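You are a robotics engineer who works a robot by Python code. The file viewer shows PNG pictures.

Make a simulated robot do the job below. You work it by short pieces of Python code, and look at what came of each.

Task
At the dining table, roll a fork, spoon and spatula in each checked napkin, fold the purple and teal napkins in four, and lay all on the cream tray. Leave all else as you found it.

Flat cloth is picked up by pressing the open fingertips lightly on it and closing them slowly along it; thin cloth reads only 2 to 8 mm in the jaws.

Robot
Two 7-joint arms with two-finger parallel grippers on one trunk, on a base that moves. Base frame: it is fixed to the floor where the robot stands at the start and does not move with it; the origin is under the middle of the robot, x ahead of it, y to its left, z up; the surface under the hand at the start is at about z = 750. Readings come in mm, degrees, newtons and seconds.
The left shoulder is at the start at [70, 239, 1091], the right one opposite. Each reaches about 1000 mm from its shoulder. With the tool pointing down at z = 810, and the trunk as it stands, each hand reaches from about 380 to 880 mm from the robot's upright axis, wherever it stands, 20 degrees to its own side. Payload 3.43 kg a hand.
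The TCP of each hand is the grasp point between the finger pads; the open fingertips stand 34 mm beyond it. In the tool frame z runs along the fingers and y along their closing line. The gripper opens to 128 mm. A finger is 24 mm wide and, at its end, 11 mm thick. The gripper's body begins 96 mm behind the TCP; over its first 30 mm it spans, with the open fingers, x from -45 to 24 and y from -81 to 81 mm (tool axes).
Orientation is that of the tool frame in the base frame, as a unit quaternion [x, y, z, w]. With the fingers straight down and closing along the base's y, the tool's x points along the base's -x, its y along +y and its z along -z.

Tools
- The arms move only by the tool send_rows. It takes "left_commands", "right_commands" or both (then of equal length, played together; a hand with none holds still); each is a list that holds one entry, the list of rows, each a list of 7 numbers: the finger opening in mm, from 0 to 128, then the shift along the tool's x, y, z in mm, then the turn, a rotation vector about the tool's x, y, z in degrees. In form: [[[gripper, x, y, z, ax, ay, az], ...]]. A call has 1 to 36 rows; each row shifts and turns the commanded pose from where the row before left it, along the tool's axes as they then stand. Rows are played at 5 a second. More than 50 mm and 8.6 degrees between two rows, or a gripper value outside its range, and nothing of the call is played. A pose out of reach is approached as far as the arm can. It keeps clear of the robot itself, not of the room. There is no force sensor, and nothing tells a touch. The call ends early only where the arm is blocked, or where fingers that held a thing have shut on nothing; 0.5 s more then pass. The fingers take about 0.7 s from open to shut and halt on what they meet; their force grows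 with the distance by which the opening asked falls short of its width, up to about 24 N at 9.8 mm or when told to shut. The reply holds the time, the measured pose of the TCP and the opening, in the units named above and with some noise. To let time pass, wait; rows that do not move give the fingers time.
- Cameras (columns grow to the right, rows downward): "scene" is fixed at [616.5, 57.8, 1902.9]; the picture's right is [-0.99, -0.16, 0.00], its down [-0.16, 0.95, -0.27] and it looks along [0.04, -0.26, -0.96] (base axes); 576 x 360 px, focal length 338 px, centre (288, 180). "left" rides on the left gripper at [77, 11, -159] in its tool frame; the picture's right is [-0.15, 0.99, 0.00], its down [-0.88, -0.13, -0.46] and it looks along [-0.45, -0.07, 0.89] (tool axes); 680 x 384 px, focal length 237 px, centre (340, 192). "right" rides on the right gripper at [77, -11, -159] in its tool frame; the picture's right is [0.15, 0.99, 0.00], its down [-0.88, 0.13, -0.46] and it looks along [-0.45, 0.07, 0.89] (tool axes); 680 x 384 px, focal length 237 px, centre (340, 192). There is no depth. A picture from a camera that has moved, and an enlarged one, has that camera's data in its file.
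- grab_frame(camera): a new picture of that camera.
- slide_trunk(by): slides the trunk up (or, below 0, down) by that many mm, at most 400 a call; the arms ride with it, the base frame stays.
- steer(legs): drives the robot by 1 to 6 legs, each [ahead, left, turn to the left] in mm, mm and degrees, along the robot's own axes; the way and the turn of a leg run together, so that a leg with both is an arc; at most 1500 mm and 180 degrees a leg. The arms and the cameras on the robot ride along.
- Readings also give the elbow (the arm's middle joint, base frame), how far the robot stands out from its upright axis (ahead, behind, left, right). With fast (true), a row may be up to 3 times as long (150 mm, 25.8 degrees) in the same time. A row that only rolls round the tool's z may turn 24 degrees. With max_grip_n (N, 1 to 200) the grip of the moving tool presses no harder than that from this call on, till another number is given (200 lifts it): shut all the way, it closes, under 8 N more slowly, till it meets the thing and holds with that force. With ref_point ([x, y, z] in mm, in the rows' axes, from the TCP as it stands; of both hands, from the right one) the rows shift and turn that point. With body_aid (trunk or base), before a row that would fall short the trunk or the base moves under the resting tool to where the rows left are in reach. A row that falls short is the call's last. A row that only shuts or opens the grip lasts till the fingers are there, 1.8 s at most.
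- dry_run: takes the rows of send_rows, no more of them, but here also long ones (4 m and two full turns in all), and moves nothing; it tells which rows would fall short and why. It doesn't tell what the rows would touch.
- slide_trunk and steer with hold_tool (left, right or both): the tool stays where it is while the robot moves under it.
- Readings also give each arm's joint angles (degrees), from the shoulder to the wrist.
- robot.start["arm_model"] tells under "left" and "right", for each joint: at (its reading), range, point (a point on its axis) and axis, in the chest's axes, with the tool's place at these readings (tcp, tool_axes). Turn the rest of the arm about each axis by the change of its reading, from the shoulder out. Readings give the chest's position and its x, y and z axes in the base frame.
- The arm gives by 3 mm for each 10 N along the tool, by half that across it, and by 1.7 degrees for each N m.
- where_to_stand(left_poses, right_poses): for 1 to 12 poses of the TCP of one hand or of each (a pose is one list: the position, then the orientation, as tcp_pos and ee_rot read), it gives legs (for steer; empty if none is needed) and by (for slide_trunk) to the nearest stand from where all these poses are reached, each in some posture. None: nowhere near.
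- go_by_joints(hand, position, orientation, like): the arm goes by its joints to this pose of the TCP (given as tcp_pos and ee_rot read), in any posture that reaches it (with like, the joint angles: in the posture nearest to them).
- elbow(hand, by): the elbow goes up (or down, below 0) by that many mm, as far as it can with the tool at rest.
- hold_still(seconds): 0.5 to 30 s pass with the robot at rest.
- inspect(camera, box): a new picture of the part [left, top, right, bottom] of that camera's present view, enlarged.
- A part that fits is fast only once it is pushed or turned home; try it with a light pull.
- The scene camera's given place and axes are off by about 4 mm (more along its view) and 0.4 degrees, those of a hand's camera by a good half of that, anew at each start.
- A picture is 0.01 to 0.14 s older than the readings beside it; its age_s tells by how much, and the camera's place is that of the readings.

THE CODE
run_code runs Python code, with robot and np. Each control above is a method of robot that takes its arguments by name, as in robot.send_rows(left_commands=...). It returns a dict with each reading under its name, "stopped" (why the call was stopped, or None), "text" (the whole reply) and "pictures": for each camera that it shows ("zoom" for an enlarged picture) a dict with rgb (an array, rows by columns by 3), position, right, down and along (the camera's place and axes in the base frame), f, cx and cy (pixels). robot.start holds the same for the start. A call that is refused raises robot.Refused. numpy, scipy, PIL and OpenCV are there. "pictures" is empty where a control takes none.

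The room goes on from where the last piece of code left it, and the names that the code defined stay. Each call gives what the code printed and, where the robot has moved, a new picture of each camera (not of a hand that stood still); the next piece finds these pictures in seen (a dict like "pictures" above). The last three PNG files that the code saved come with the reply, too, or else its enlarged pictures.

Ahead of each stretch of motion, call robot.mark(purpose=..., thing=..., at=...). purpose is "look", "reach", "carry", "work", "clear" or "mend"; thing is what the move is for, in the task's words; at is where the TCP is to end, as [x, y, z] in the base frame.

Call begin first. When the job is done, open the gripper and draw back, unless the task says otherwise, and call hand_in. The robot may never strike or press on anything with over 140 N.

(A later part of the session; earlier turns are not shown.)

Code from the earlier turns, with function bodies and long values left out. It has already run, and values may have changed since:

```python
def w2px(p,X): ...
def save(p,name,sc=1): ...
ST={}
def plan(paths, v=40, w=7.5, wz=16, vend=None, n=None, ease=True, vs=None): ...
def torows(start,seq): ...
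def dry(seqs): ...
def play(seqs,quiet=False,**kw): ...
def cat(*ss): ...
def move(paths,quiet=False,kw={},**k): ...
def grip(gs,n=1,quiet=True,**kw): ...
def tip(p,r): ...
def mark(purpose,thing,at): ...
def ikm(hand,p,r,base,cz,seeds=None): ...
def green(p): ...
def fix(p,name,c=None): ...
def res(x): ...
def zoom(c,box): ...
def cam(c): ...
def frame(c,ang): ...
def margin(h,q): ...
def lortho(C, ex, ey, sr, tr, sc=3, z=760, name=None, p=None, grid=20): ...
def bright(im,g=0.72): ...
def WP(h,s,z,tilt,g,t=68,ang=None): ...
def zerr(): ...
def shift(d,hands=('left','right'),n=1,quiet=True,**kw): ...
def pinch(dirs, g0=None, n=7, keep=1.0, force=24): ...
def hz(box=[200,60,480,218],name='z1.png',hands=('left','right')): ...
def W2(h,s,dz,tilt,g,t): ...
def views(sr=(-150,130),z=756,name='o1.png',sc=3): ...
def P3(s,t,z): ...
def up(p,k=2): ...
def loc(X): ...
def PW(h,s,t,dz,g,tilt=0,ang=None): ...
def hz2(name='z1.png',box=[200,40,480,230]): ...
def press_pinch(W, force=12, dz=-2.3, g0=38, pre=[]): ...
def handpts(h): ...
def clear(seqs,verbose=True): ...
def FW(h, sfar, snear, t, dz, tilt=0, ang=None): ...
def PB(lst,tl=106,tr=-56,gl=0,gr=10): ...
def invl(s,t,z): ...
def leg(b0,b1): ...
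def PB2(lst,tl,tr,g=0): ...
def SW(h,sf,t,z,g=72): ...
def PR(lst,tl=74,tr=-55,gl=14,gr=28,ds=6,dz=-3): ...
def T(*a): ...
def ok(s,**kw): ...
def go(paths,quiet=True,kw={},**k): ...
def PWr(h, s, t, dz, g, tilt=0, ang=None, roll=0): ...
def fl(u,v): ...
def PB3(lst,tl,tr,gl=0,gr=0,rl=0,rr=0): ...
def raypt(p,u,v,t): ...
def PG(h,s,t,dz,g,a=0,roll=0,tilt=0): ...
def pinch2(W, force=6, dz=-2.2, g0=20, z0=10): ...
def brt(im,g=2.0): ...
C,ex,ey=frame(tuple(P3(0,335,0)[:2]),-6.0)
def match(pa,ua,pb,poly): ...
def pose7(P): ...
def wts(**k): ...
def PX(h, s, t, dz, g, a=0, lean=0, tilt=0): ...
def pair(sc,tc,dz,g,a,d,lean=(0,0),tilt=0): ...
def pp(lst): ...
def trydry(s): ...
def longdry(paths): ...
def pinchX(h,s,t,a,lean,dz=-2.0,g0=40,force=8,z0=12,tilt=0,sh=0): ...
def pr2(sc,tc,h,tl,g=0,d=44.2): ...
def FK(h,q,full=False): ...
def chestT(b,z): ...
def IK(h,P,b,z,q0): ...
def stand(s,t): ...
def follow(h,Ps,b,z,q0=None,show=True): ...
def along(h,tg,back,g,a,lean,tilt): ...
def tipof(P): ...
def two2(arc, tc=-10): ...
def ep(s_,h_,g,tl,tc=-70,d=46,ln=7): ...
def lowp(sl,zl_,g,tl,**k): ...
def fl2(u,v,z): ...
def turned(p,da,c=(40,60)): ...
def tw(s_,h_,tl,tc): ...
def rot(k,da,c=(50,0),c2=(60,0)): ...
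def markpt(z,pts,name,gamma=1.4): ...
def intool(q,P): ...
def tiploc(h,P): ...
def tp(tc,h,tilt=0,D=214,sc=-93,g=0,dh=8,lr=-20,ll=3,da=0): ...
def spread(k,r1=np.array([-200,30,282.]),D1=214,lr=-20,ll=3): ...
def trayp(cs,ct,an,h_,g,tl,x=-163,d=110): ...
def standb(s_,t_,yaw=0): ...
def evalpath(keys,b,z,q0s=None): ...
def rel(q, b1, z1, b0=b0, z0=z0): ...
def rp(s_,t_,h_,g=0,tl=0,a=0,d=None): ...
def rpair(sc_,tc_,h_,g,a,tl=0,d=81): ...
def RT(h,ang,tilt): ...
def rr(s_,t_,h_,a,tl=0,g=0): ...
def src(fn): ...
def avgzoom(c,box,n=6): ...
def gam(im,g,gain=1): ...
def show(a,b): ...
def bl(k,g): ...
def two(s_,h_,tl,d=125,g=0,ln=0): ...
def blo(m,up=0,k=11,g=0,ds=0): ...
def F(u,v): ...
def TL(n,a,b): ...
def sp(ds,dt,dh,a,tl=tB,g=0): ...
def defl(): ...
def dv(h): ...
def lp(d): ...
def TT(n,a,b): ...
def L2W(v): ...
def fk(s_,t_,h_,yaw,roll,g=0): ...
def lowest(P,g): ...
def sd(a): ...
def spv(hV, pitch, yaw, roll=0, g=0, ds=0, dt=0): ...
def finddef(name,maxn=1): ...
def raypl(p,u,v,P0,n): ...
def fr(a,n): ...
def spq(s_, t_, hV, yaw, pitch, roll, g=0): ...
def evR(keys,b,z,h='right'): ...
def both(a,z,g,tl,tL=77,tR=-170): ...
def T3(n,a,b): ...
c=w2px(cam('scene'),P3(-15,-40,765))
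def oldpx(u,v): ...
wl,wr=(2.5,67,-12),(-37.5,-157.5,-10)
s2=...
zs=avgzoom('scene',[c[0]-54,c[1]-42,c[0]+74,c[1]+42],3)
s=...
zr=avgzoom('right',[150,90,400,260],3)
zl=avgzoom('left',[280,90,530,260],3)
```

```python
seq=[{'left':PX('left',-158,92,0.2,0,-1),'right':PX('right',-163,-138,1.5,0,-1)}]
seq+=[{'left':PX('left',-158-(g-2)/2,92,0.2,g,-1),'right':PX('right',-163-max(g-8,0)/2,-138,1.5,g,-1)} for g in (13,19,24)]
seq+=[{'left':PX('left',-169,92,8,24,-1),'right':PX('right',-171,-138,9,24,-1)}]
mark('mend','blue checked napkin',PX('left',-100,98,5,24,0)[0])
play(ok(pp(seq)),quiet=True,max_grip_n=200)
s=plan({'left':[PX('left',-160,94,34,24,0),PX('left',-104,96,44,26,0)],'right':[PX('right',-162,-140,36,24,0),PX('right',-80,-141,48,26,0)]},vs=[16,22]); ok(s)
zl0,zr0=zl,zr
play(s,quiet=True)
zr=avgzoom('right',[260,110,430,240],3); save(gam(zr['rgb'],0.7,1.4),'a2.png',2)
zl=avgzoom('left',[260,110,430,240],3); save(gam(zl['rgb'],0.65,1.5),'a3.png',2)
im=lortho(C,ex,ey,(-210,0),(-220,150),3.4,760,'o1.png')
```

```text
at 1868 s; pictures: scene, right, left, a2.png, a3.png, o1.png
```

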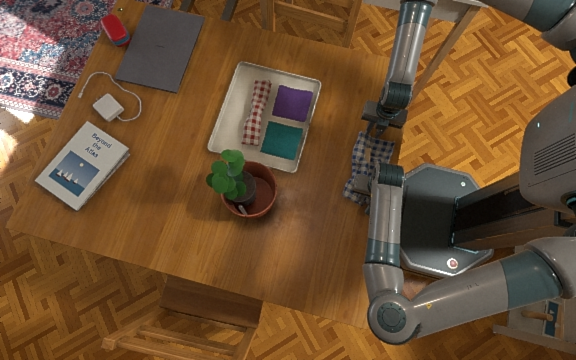

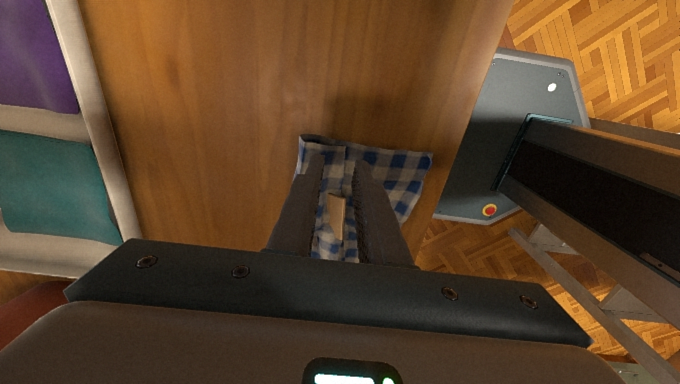

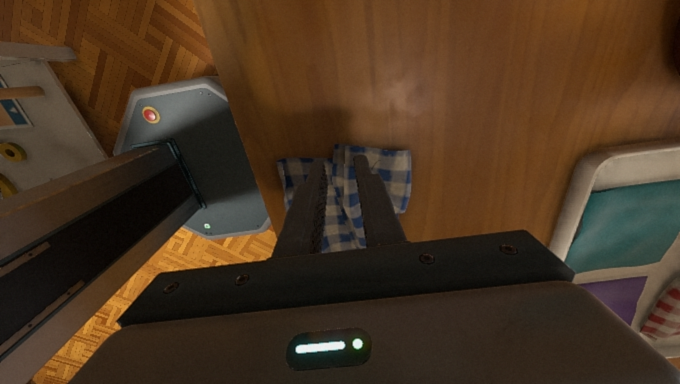

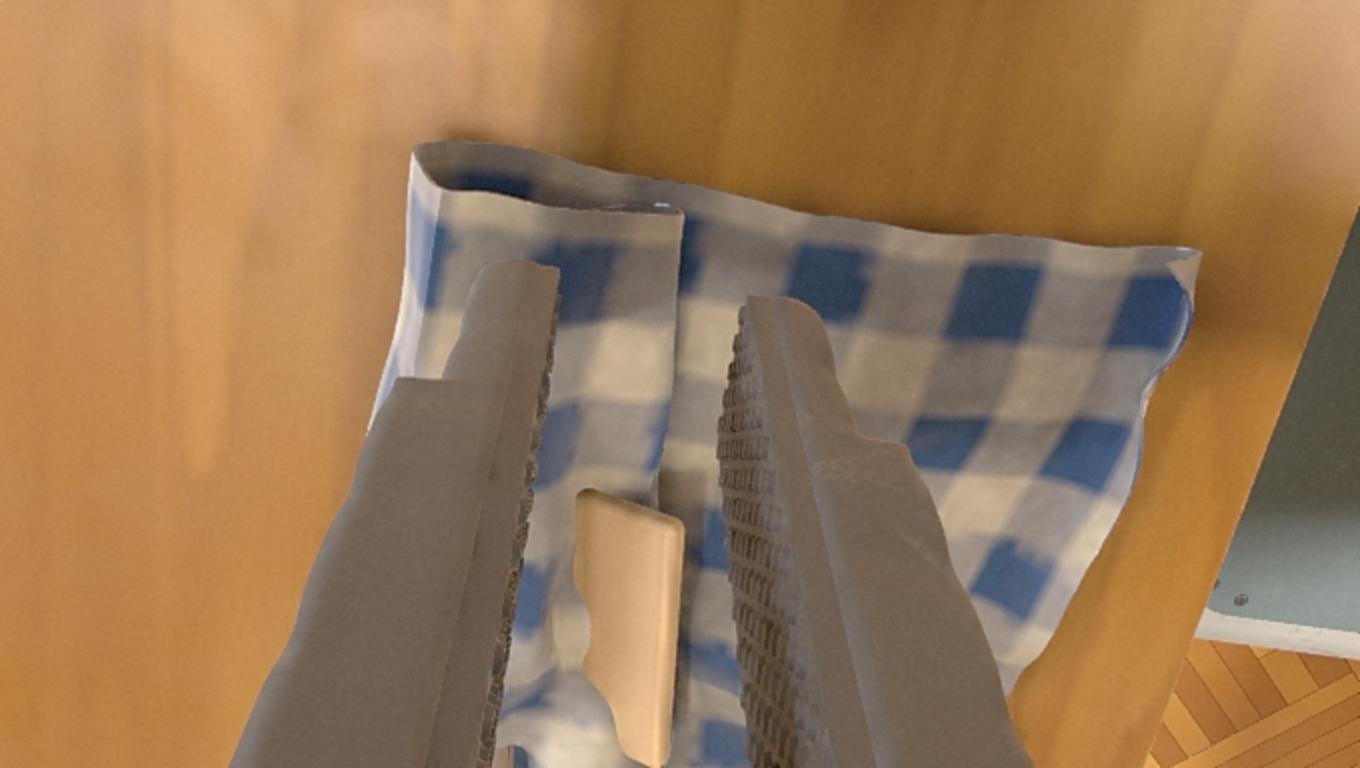

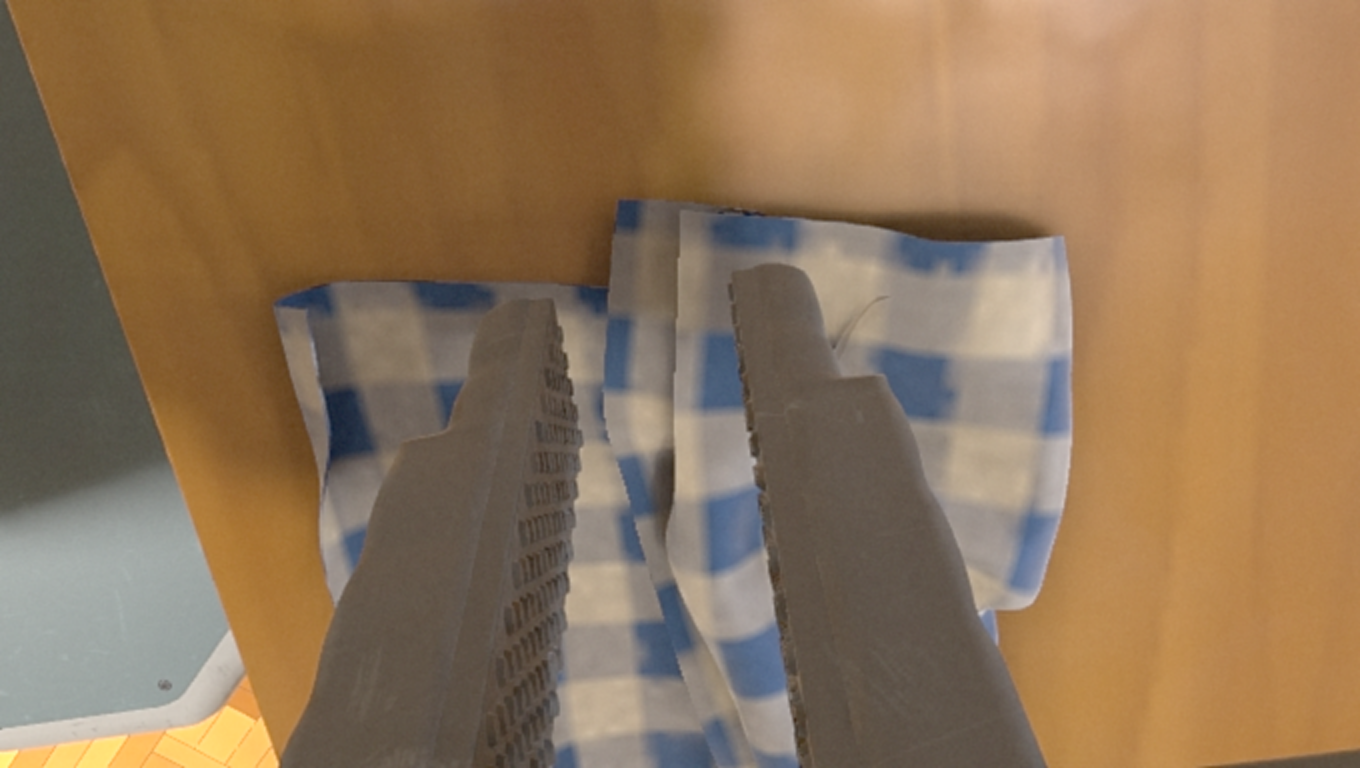

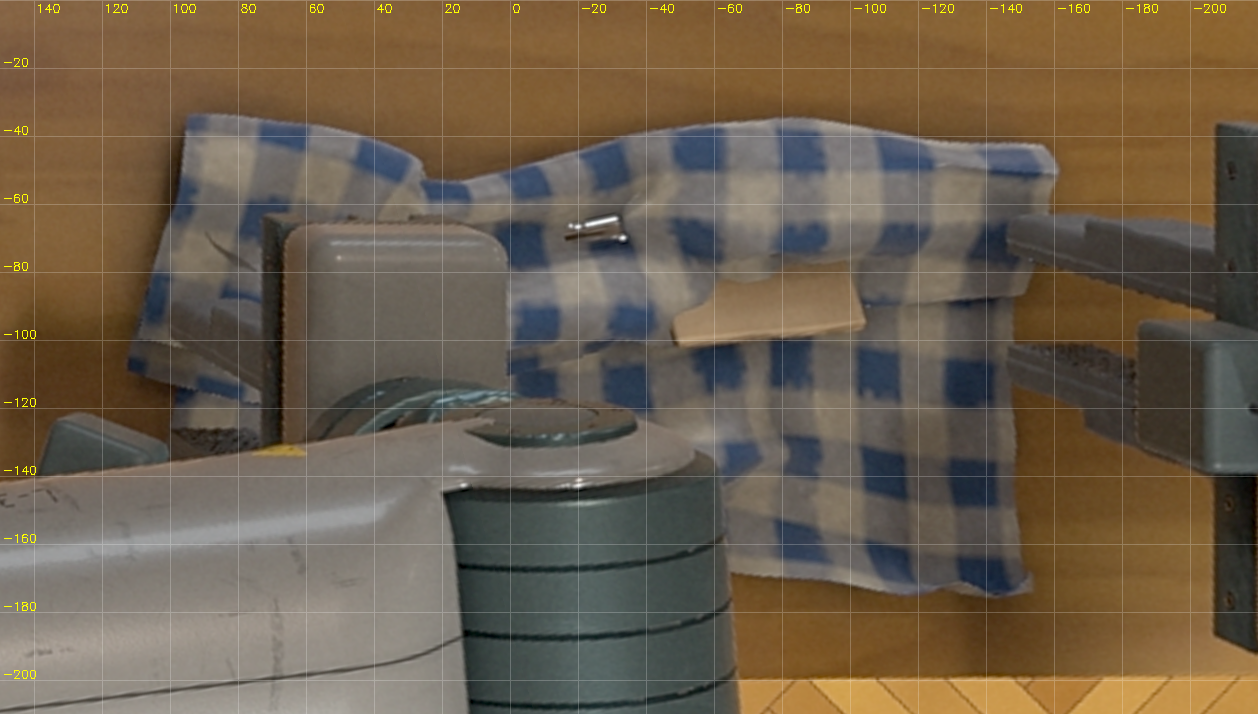

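```python
def TP(n,pa,a,pb,b): print(n,end=' '); return T((pa,a[0]/2,a[1]/2),(pb,b[0]/2,b[1]/2))
TP('L corner',zl0,(629,234),zl,(619,200)); TP('L crease',zl0,(693,244),zl,(682,210)); TP('L far',zl0,(1036,263),zl,(1062,236))
TP('L sq2',zl0,(707,352),zl,(675,335)); TP('L sq1',zl0,(803,252),zl,(801,218)); TP('L hair',zl0,(884,319),zl,(888,297))
TP('R fold',zr0,(549,232),zr,(683,212)); TP('R far top',zr0,(258,208),zr,(442,192)); TP('R sq corner',zr0,(470,265),zr,(617,246))
TP('blade top tip',zr0,(573,522),zr,(680,524)); TP('blade low tip',zr0,(503,496),zr,(584,492)); TP('bottom sq',zr0,(683,267),zr,(797,245))
```

```text
L corner [-107.9  108.4    1.1] [0.1 0.1]
L crease [-97.3 106.3   6.4] [0.1 0.1]
L far [-33.5  91.5   6.3] [0.3 0.3]
L sq2 [-100.8   92.3   26.6] [0.4 0.4]
L sq1 [-77.5 101.9   7.9] [0.4 0.4]
L hair [-64.7  88.2  13.8] [0. 0.]
R fold [ -85.1 -151.7    6. ] [0.4 0.4]
R far top [ -47.3 -155.6   26.8] [0.7 0.7]
R sq corner [ -74.9 -147.1   15.3] [0.3 0.3]
blade top tip [ -92.6 -100.4   20. ] [0.5 0.5]
blade low tip [-75.4 -98.7  10.3] [0.1 0.1]
bottom sq [-106.7 -145.7   -3.7] [0. 0.]
at 1868 s; pictures: none, as the robot has not moved
```

```python
s=plan({'left':[PX('left',-96,110,14,27,4),PX('left',-96,110,3,27,4),PX('left',-96,110,-1.8,27,4)],'right':[PX('right',-78,-143,20,28,2),PX('right',-78,-143,9,28,2),PX('right',-78,-143,3.5,28,2)]},vs=[20,9,5])
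s2={'left':[PX('left',-96,110,-1.8,g,4) for g in (27,22,17,12,7,0,0)],'right':[PX('right',-78,-143,3.5,g,2) for g in (28,23,18,13,7,0,0)]}
mark('mend','blue checked napkin',s['left'][-1][0])
play(ok(cat(s,s2)),quiet=True,max_grip_n=7); print(ST['left_opening'],ST['right_opening'],zerr())
if min(ST['left_opening'],ST['right_opening'])>1.2:
    go({'left':[PX('left',-90,109,30,0,4)],'right':[PX('right',-76,-143,36,0,2)]},v=9); print(ST['left_opening'],ST['right_opening'])
zr=avgzoom('right',[260,110,430,260],3); save(gam(zr['rgb'],0.7,1.4),'a2.png',2)
zl=avgzoom('left',[260,110,430,260],3); save(gam(zl['rgb'],0.65,1.5),'a3.png',2)
im=lortho(C,ex,ey,(-210,0),(-220,150),3.4,765,'o1.png')
```

```text
2.6 6.6 {'left': (np.float64(751.6), np.float64(1.9)), 'right': (np.float64(751.5), np.float64(-0.2))}
2.6 6.6
at 1875 s; pictures: scene, right, left, a2.png, a3.png, o1.png
```

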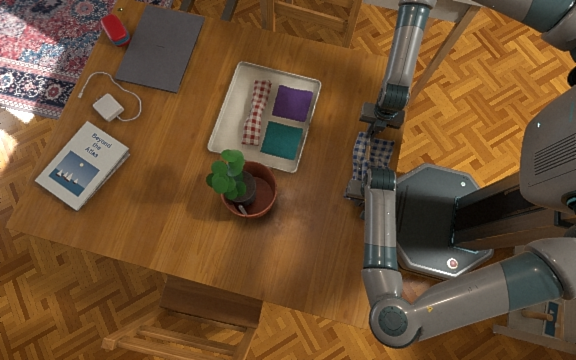

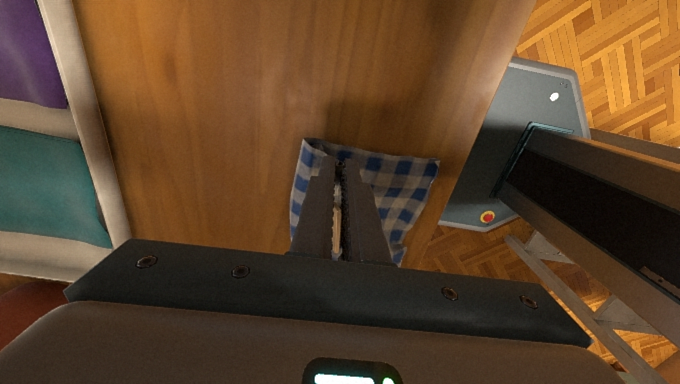

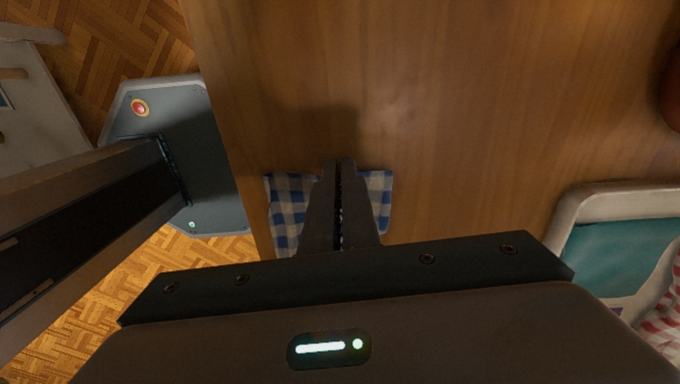

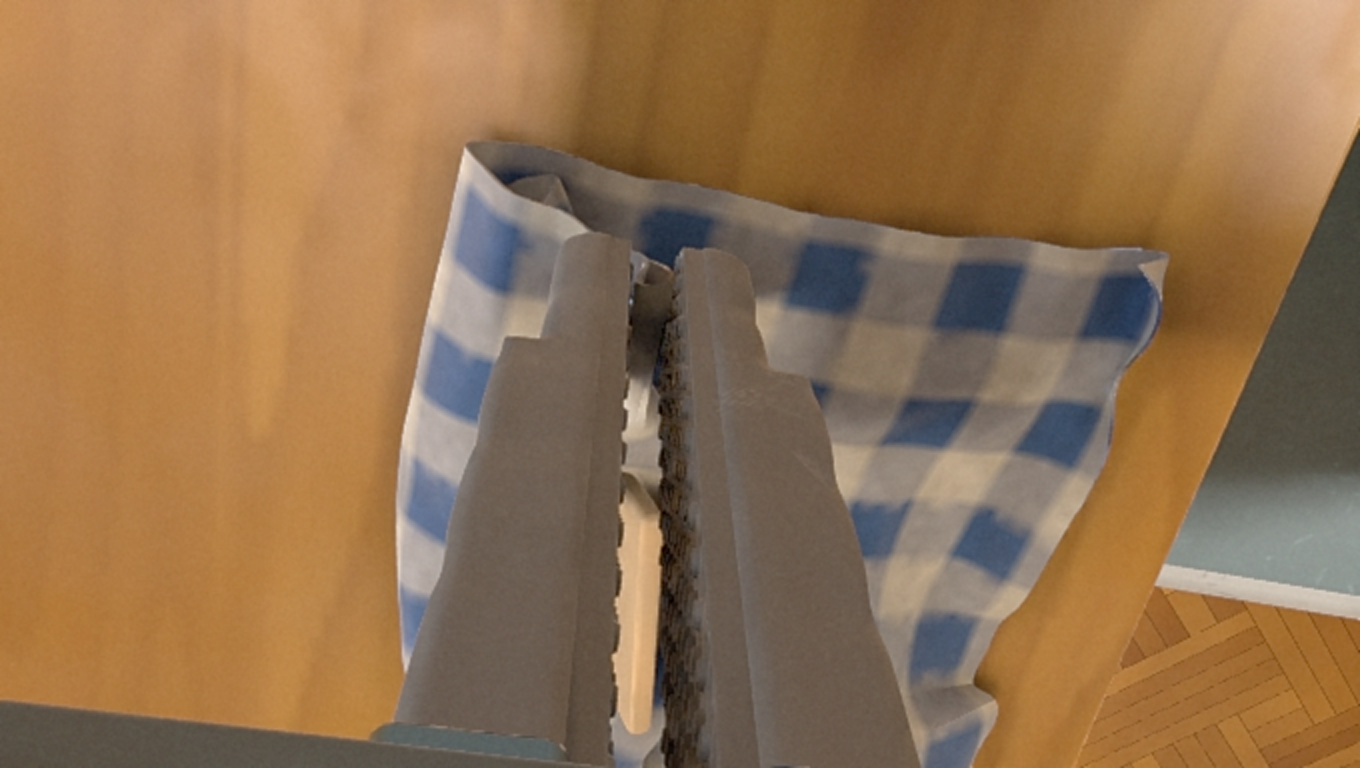

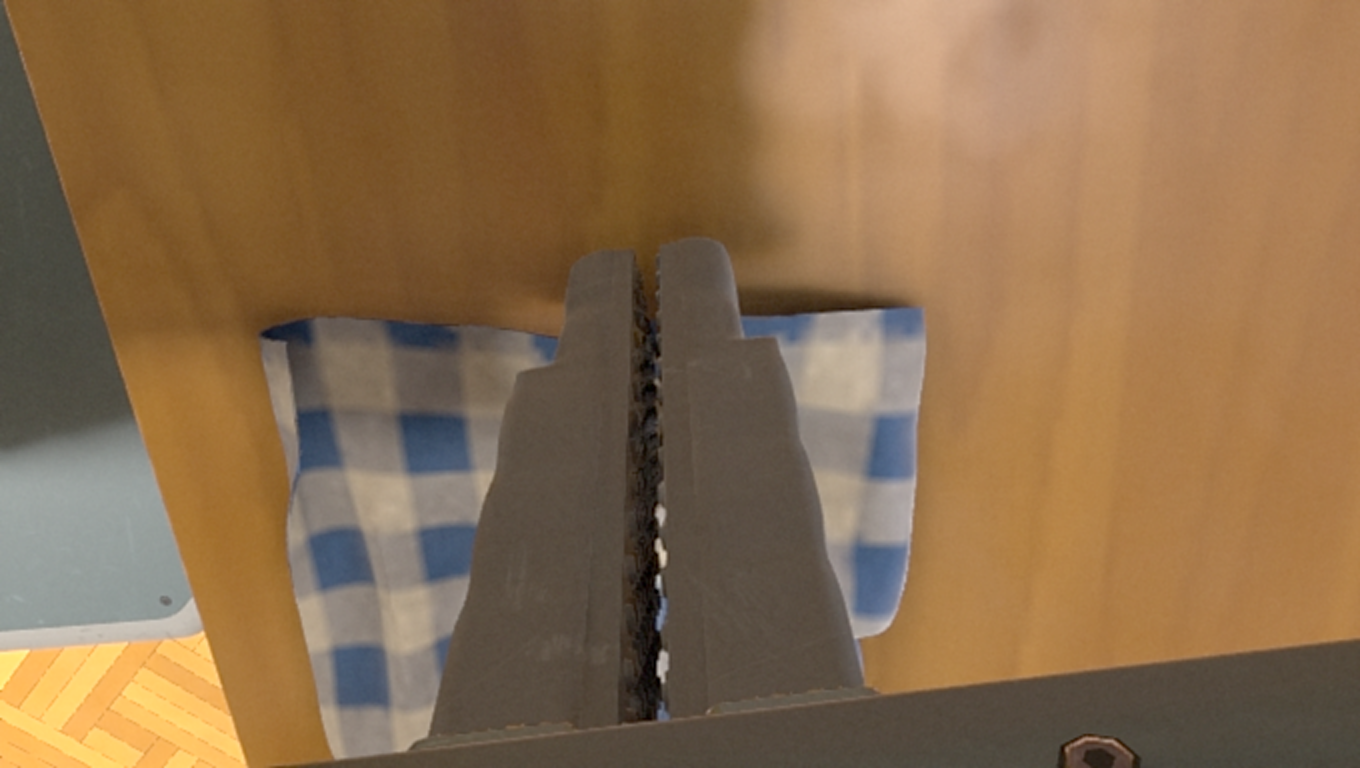

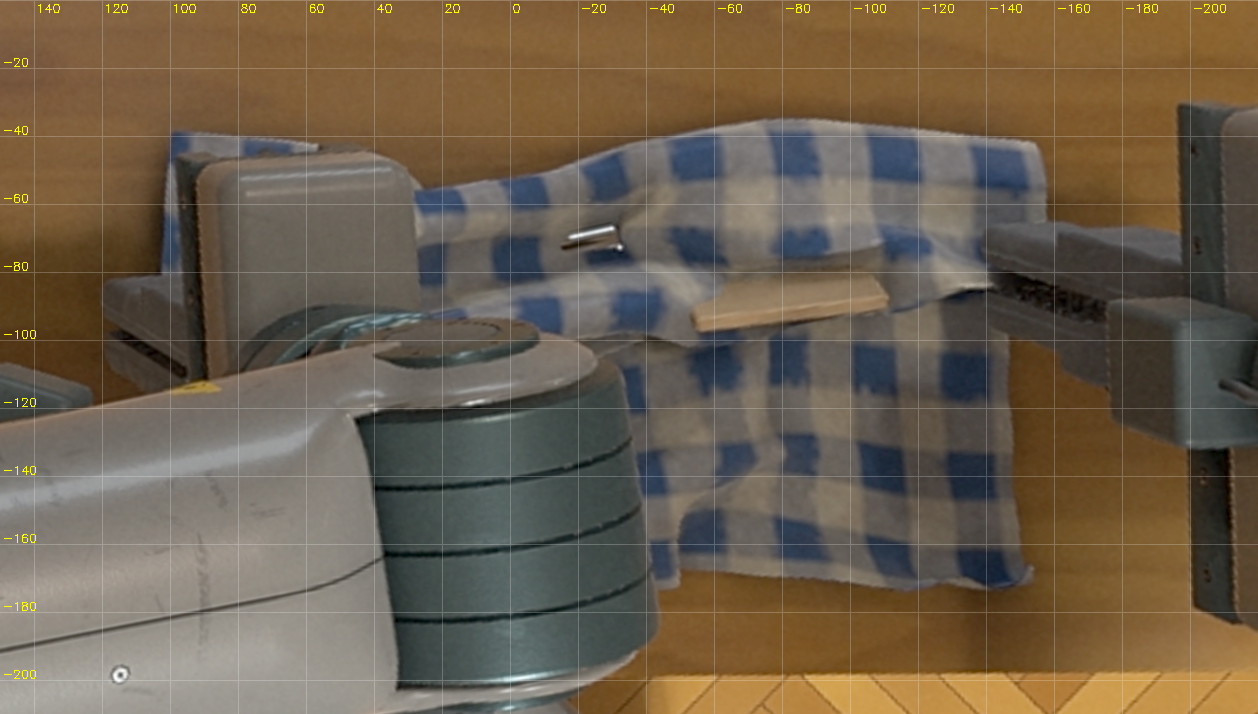

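```python
go({'left':[PX('left',-78,110,62,0,3)],'right':[PX('right',-70,-146,66,0,2)]},v=8); print(ST['left_opening'],ST['right_opening']); defl()
zr=avgzoom('right',[260,110,430,260],3); save(gam(zr['rgb'],0.7,1.4),'a2.png',2)
c=w2px(cam('scene'),P3(-80,-40,775))
zs=avgzoom('scene',[c[0]-48,c[1]-35,c[0]+48,c[1]+25],3); save(gam(zs['rgb'],0.7,1.4),'a1.png',2)
```

```text
2.6 6.6
left defl s,t,z [-0.9  0.6  0. ] rot [ 0.16 -0.    0.25]
right defl s,t,z [-0.2  0.5 -0.3] rot [ 0.32 -0.17  0.03]
at 1880 s; pictures: scene, right, left, a2.png, a1.png
```

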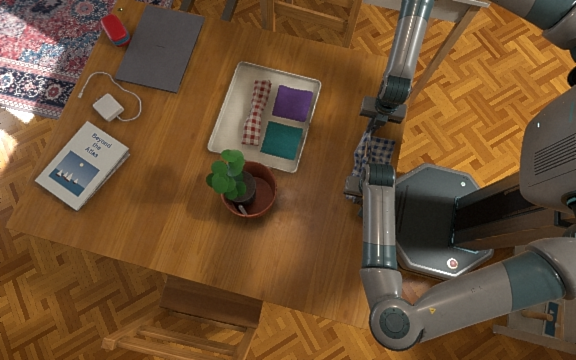

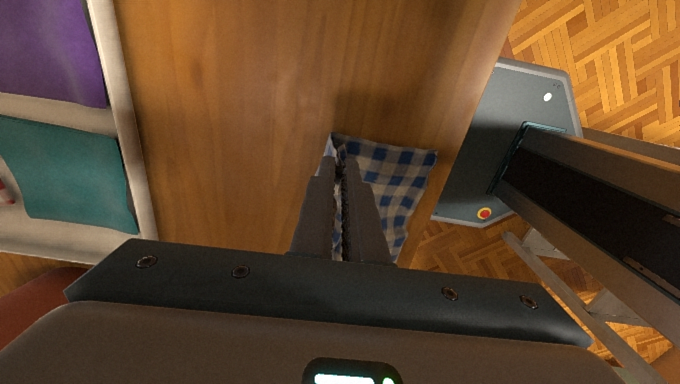

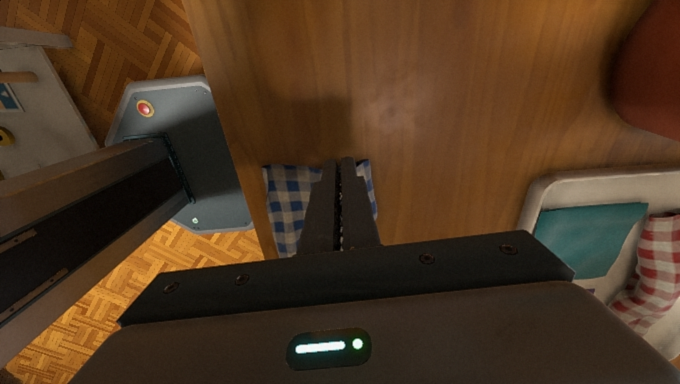

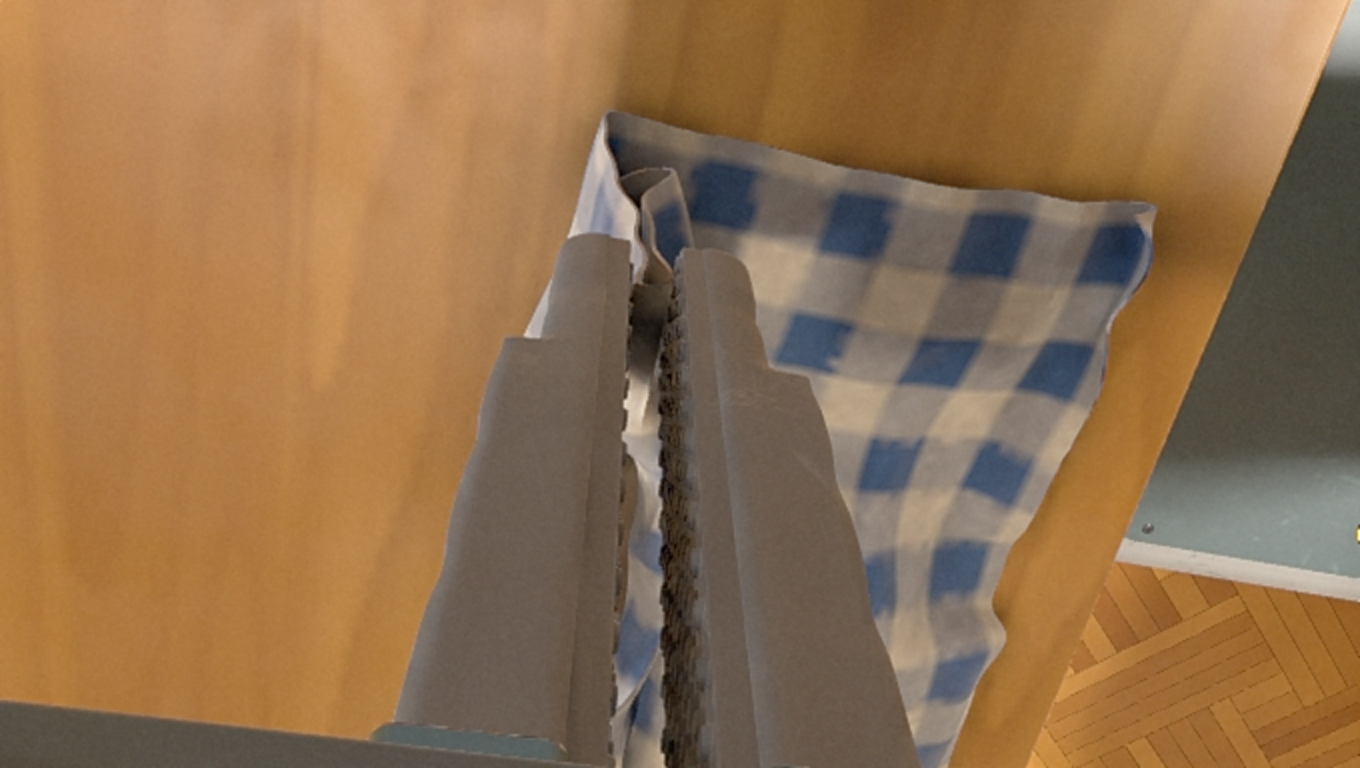

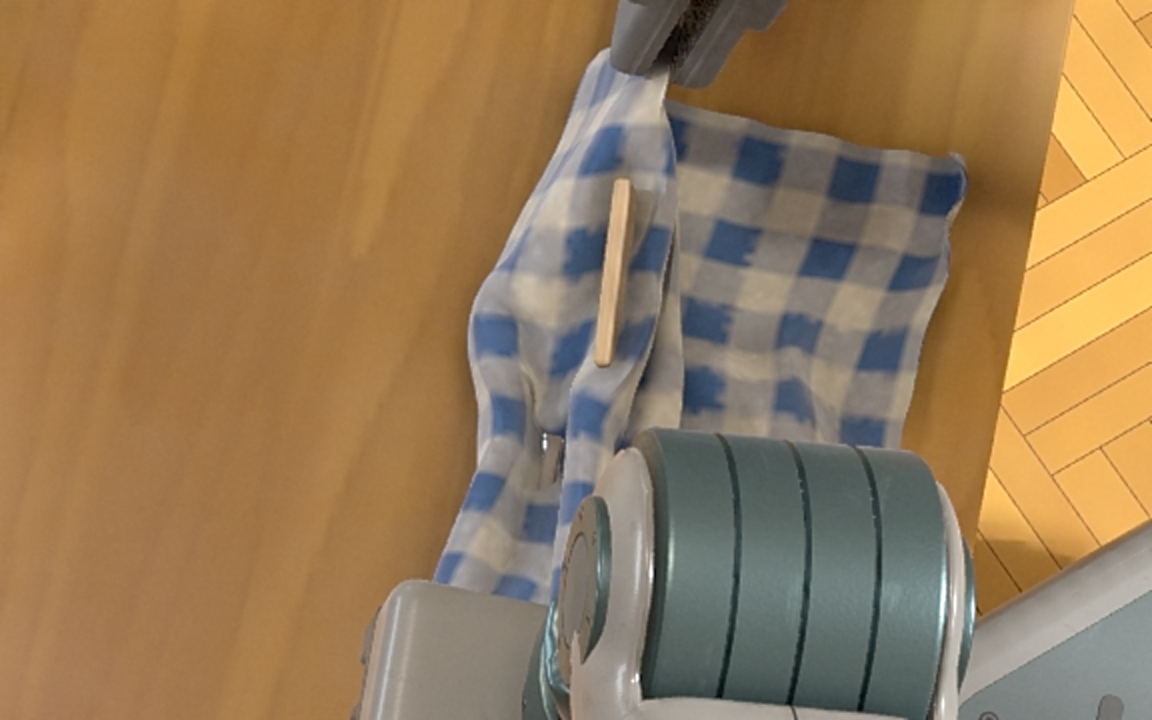

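```python
go({'left':[PX('left',-50,109,72,0,2),PX('left',-15,108,60,0,1),PX('left',6,107,38,0,0)],'right':[PX('right',-45,-145,72,0,2),PX('right',-14,-145,58,0,1),PX('right',4,-145,36,0,0)]},v=10); print(ST['left_opening'],ST['right_opening']); defl()
zr=avgzoom('right',[290,110,460,260],3); save(gam(zr['rgb'],0.7,1.4),'a2.png',2)
zl=avgzoom('left',[220,110,390,260],3); save(gam(zl['rgb'],0.65,1.5),'a3.png',2)
zs=avgzoom('scene',[c[0]-58,c[1]-32,c[0]+42,c[1]+38],3); save(gam(zs['rgb'],0.7,1.4),'a1.png',2)
```

```text
2.6 6.6
left defl s,t,z [-0.6  0.5  0.6] rot [ 0.    0.   -0.16]
right defl s,t,z [0.3 0.7 0. ] rot [-0.16  0.01  0.41]
at 1882 s; pictures: scene, right, left, a2.png, a3.png, a1.png
```

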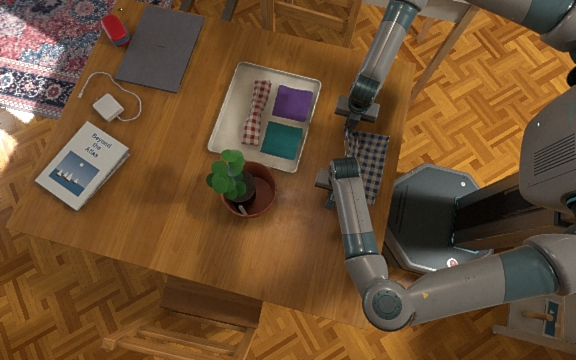

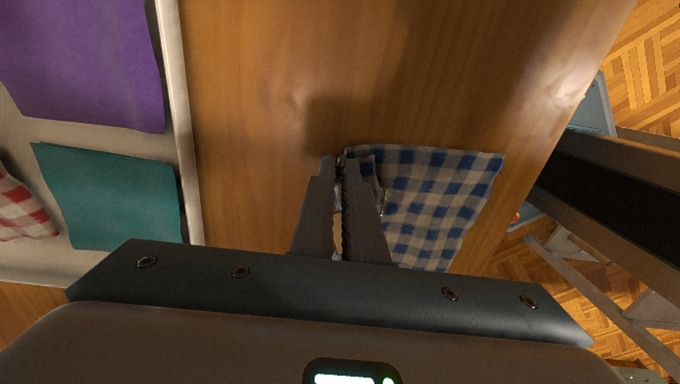

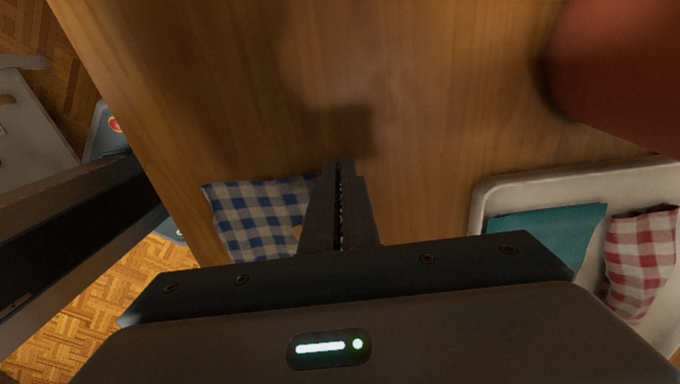

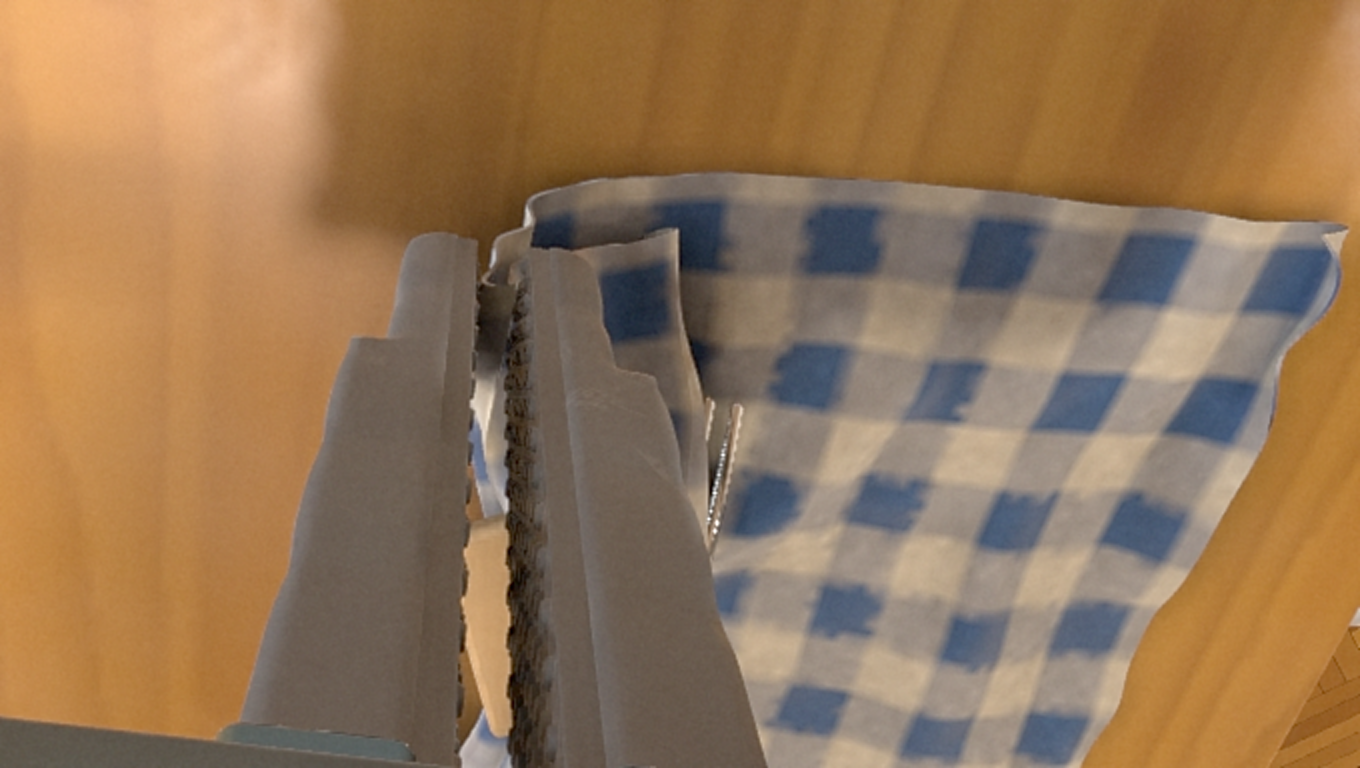

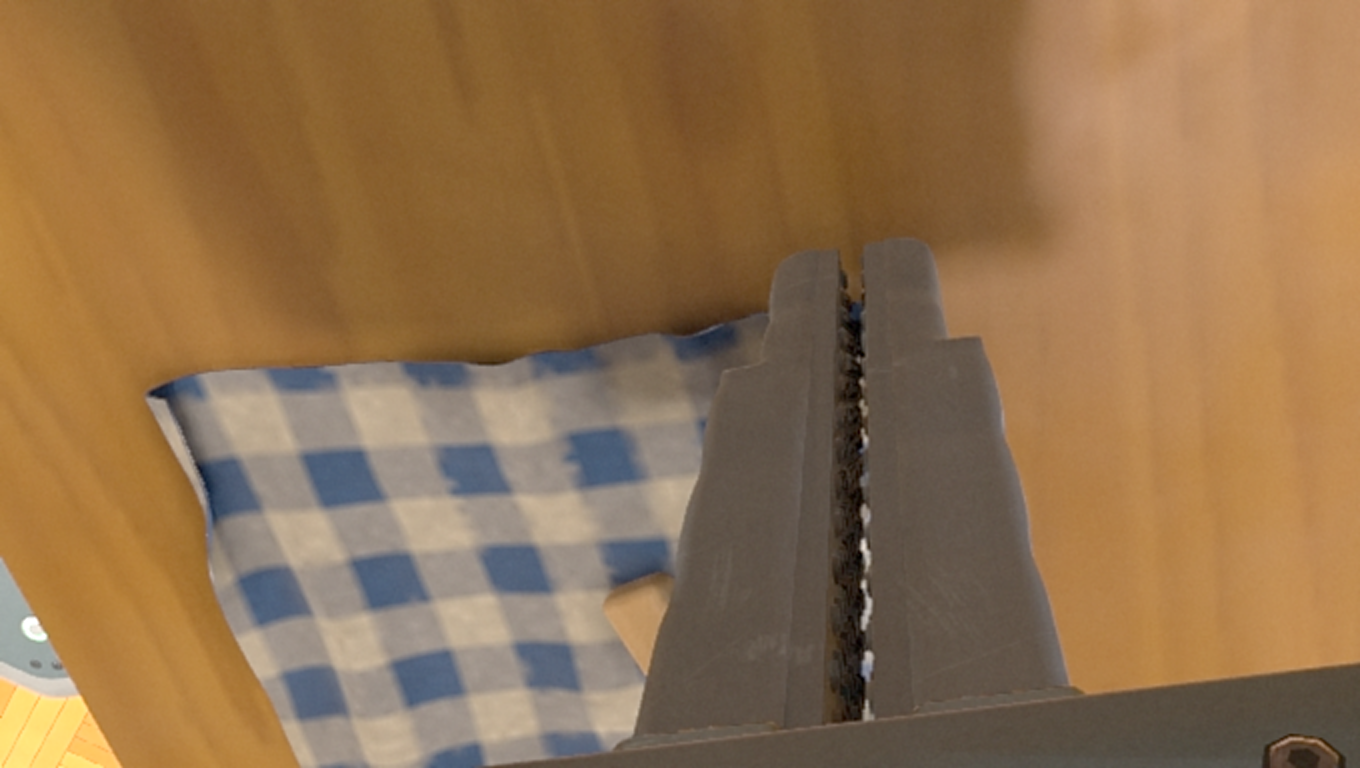

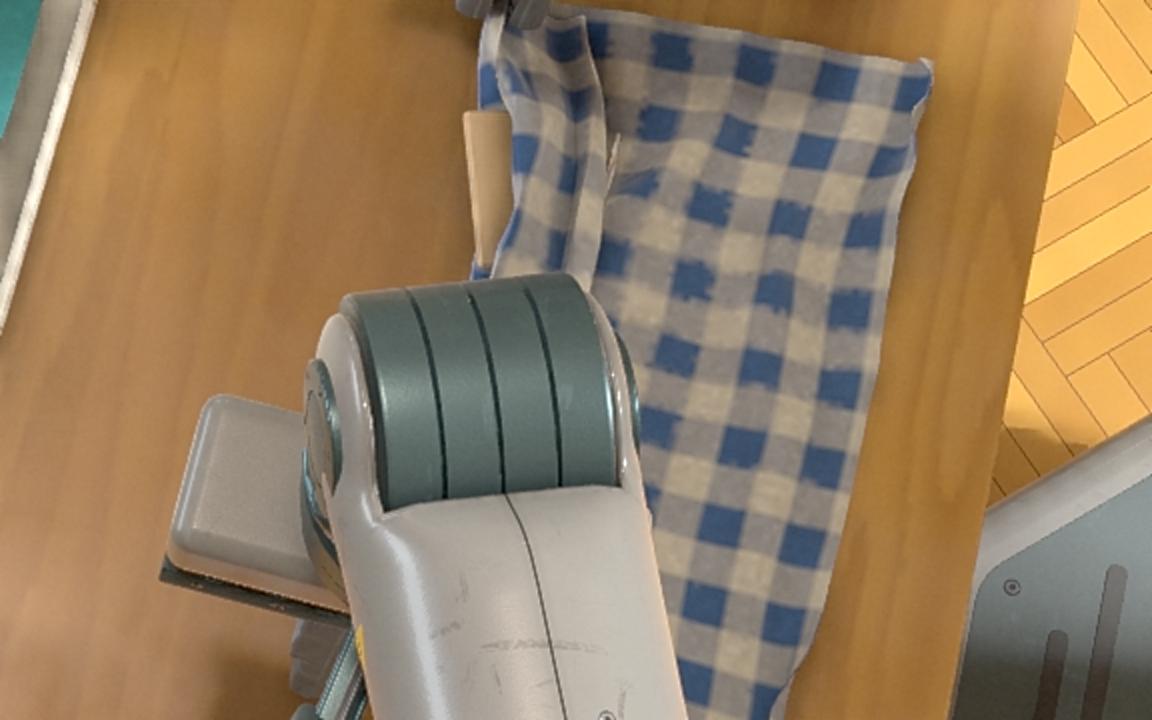

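```python
s=plan({'left':[PX('left',24,106,18,0,0,0,-6),PX('left',34,105,7,0,0,0,-8)],'right':[PX('right',16,-145,22,0,0,0,-6),PX('right',24,-145,12,0,0,0,-8)]},v=8)
s=cat(s,{h:[(s[h][-1][0],s[h][-1][1],g) for g in (14,20)] for h in s})
play(ok(s),quiet=True)
s=plan({'left':[PX('left',42,112,30,22,0,0,-5),PX('left',20,200,75,26,0)],'right':[PX('right',32,-150,36,24,0,0,-5),PX('right',10,-165,60,26,0)]},vs=[14,28]); ok(s); clear(s)
mark('mend','blue checked napkin',s['right'][-1][0])
play(s,quiet=True,max_grip_n=200)
im=lortho(C,ex,ey,(-200,80),(-200,150),3.5,760,'o1.png')
zr=avgzoom('right',[290,130,460,260],3); save(gam(zr['rgb'],0.7,1.4),'a2.png',2)
zs=avgzoom('scene',[c[0]-58,c[1]-36,c[0]+22,c[1]+24],3); save(gam(zs['rgb'],0.7,1.4),'a1.png',2)
```

```text
{'left': {'pot': 48, 'leaves': 121, 'body_z': 134}, 'right': {'pot': 237, 'leaves': 256, 'body_z': 136}}
at 1887 s; pictures: scene, right, left, o1.png, a2.png, a1.png
```

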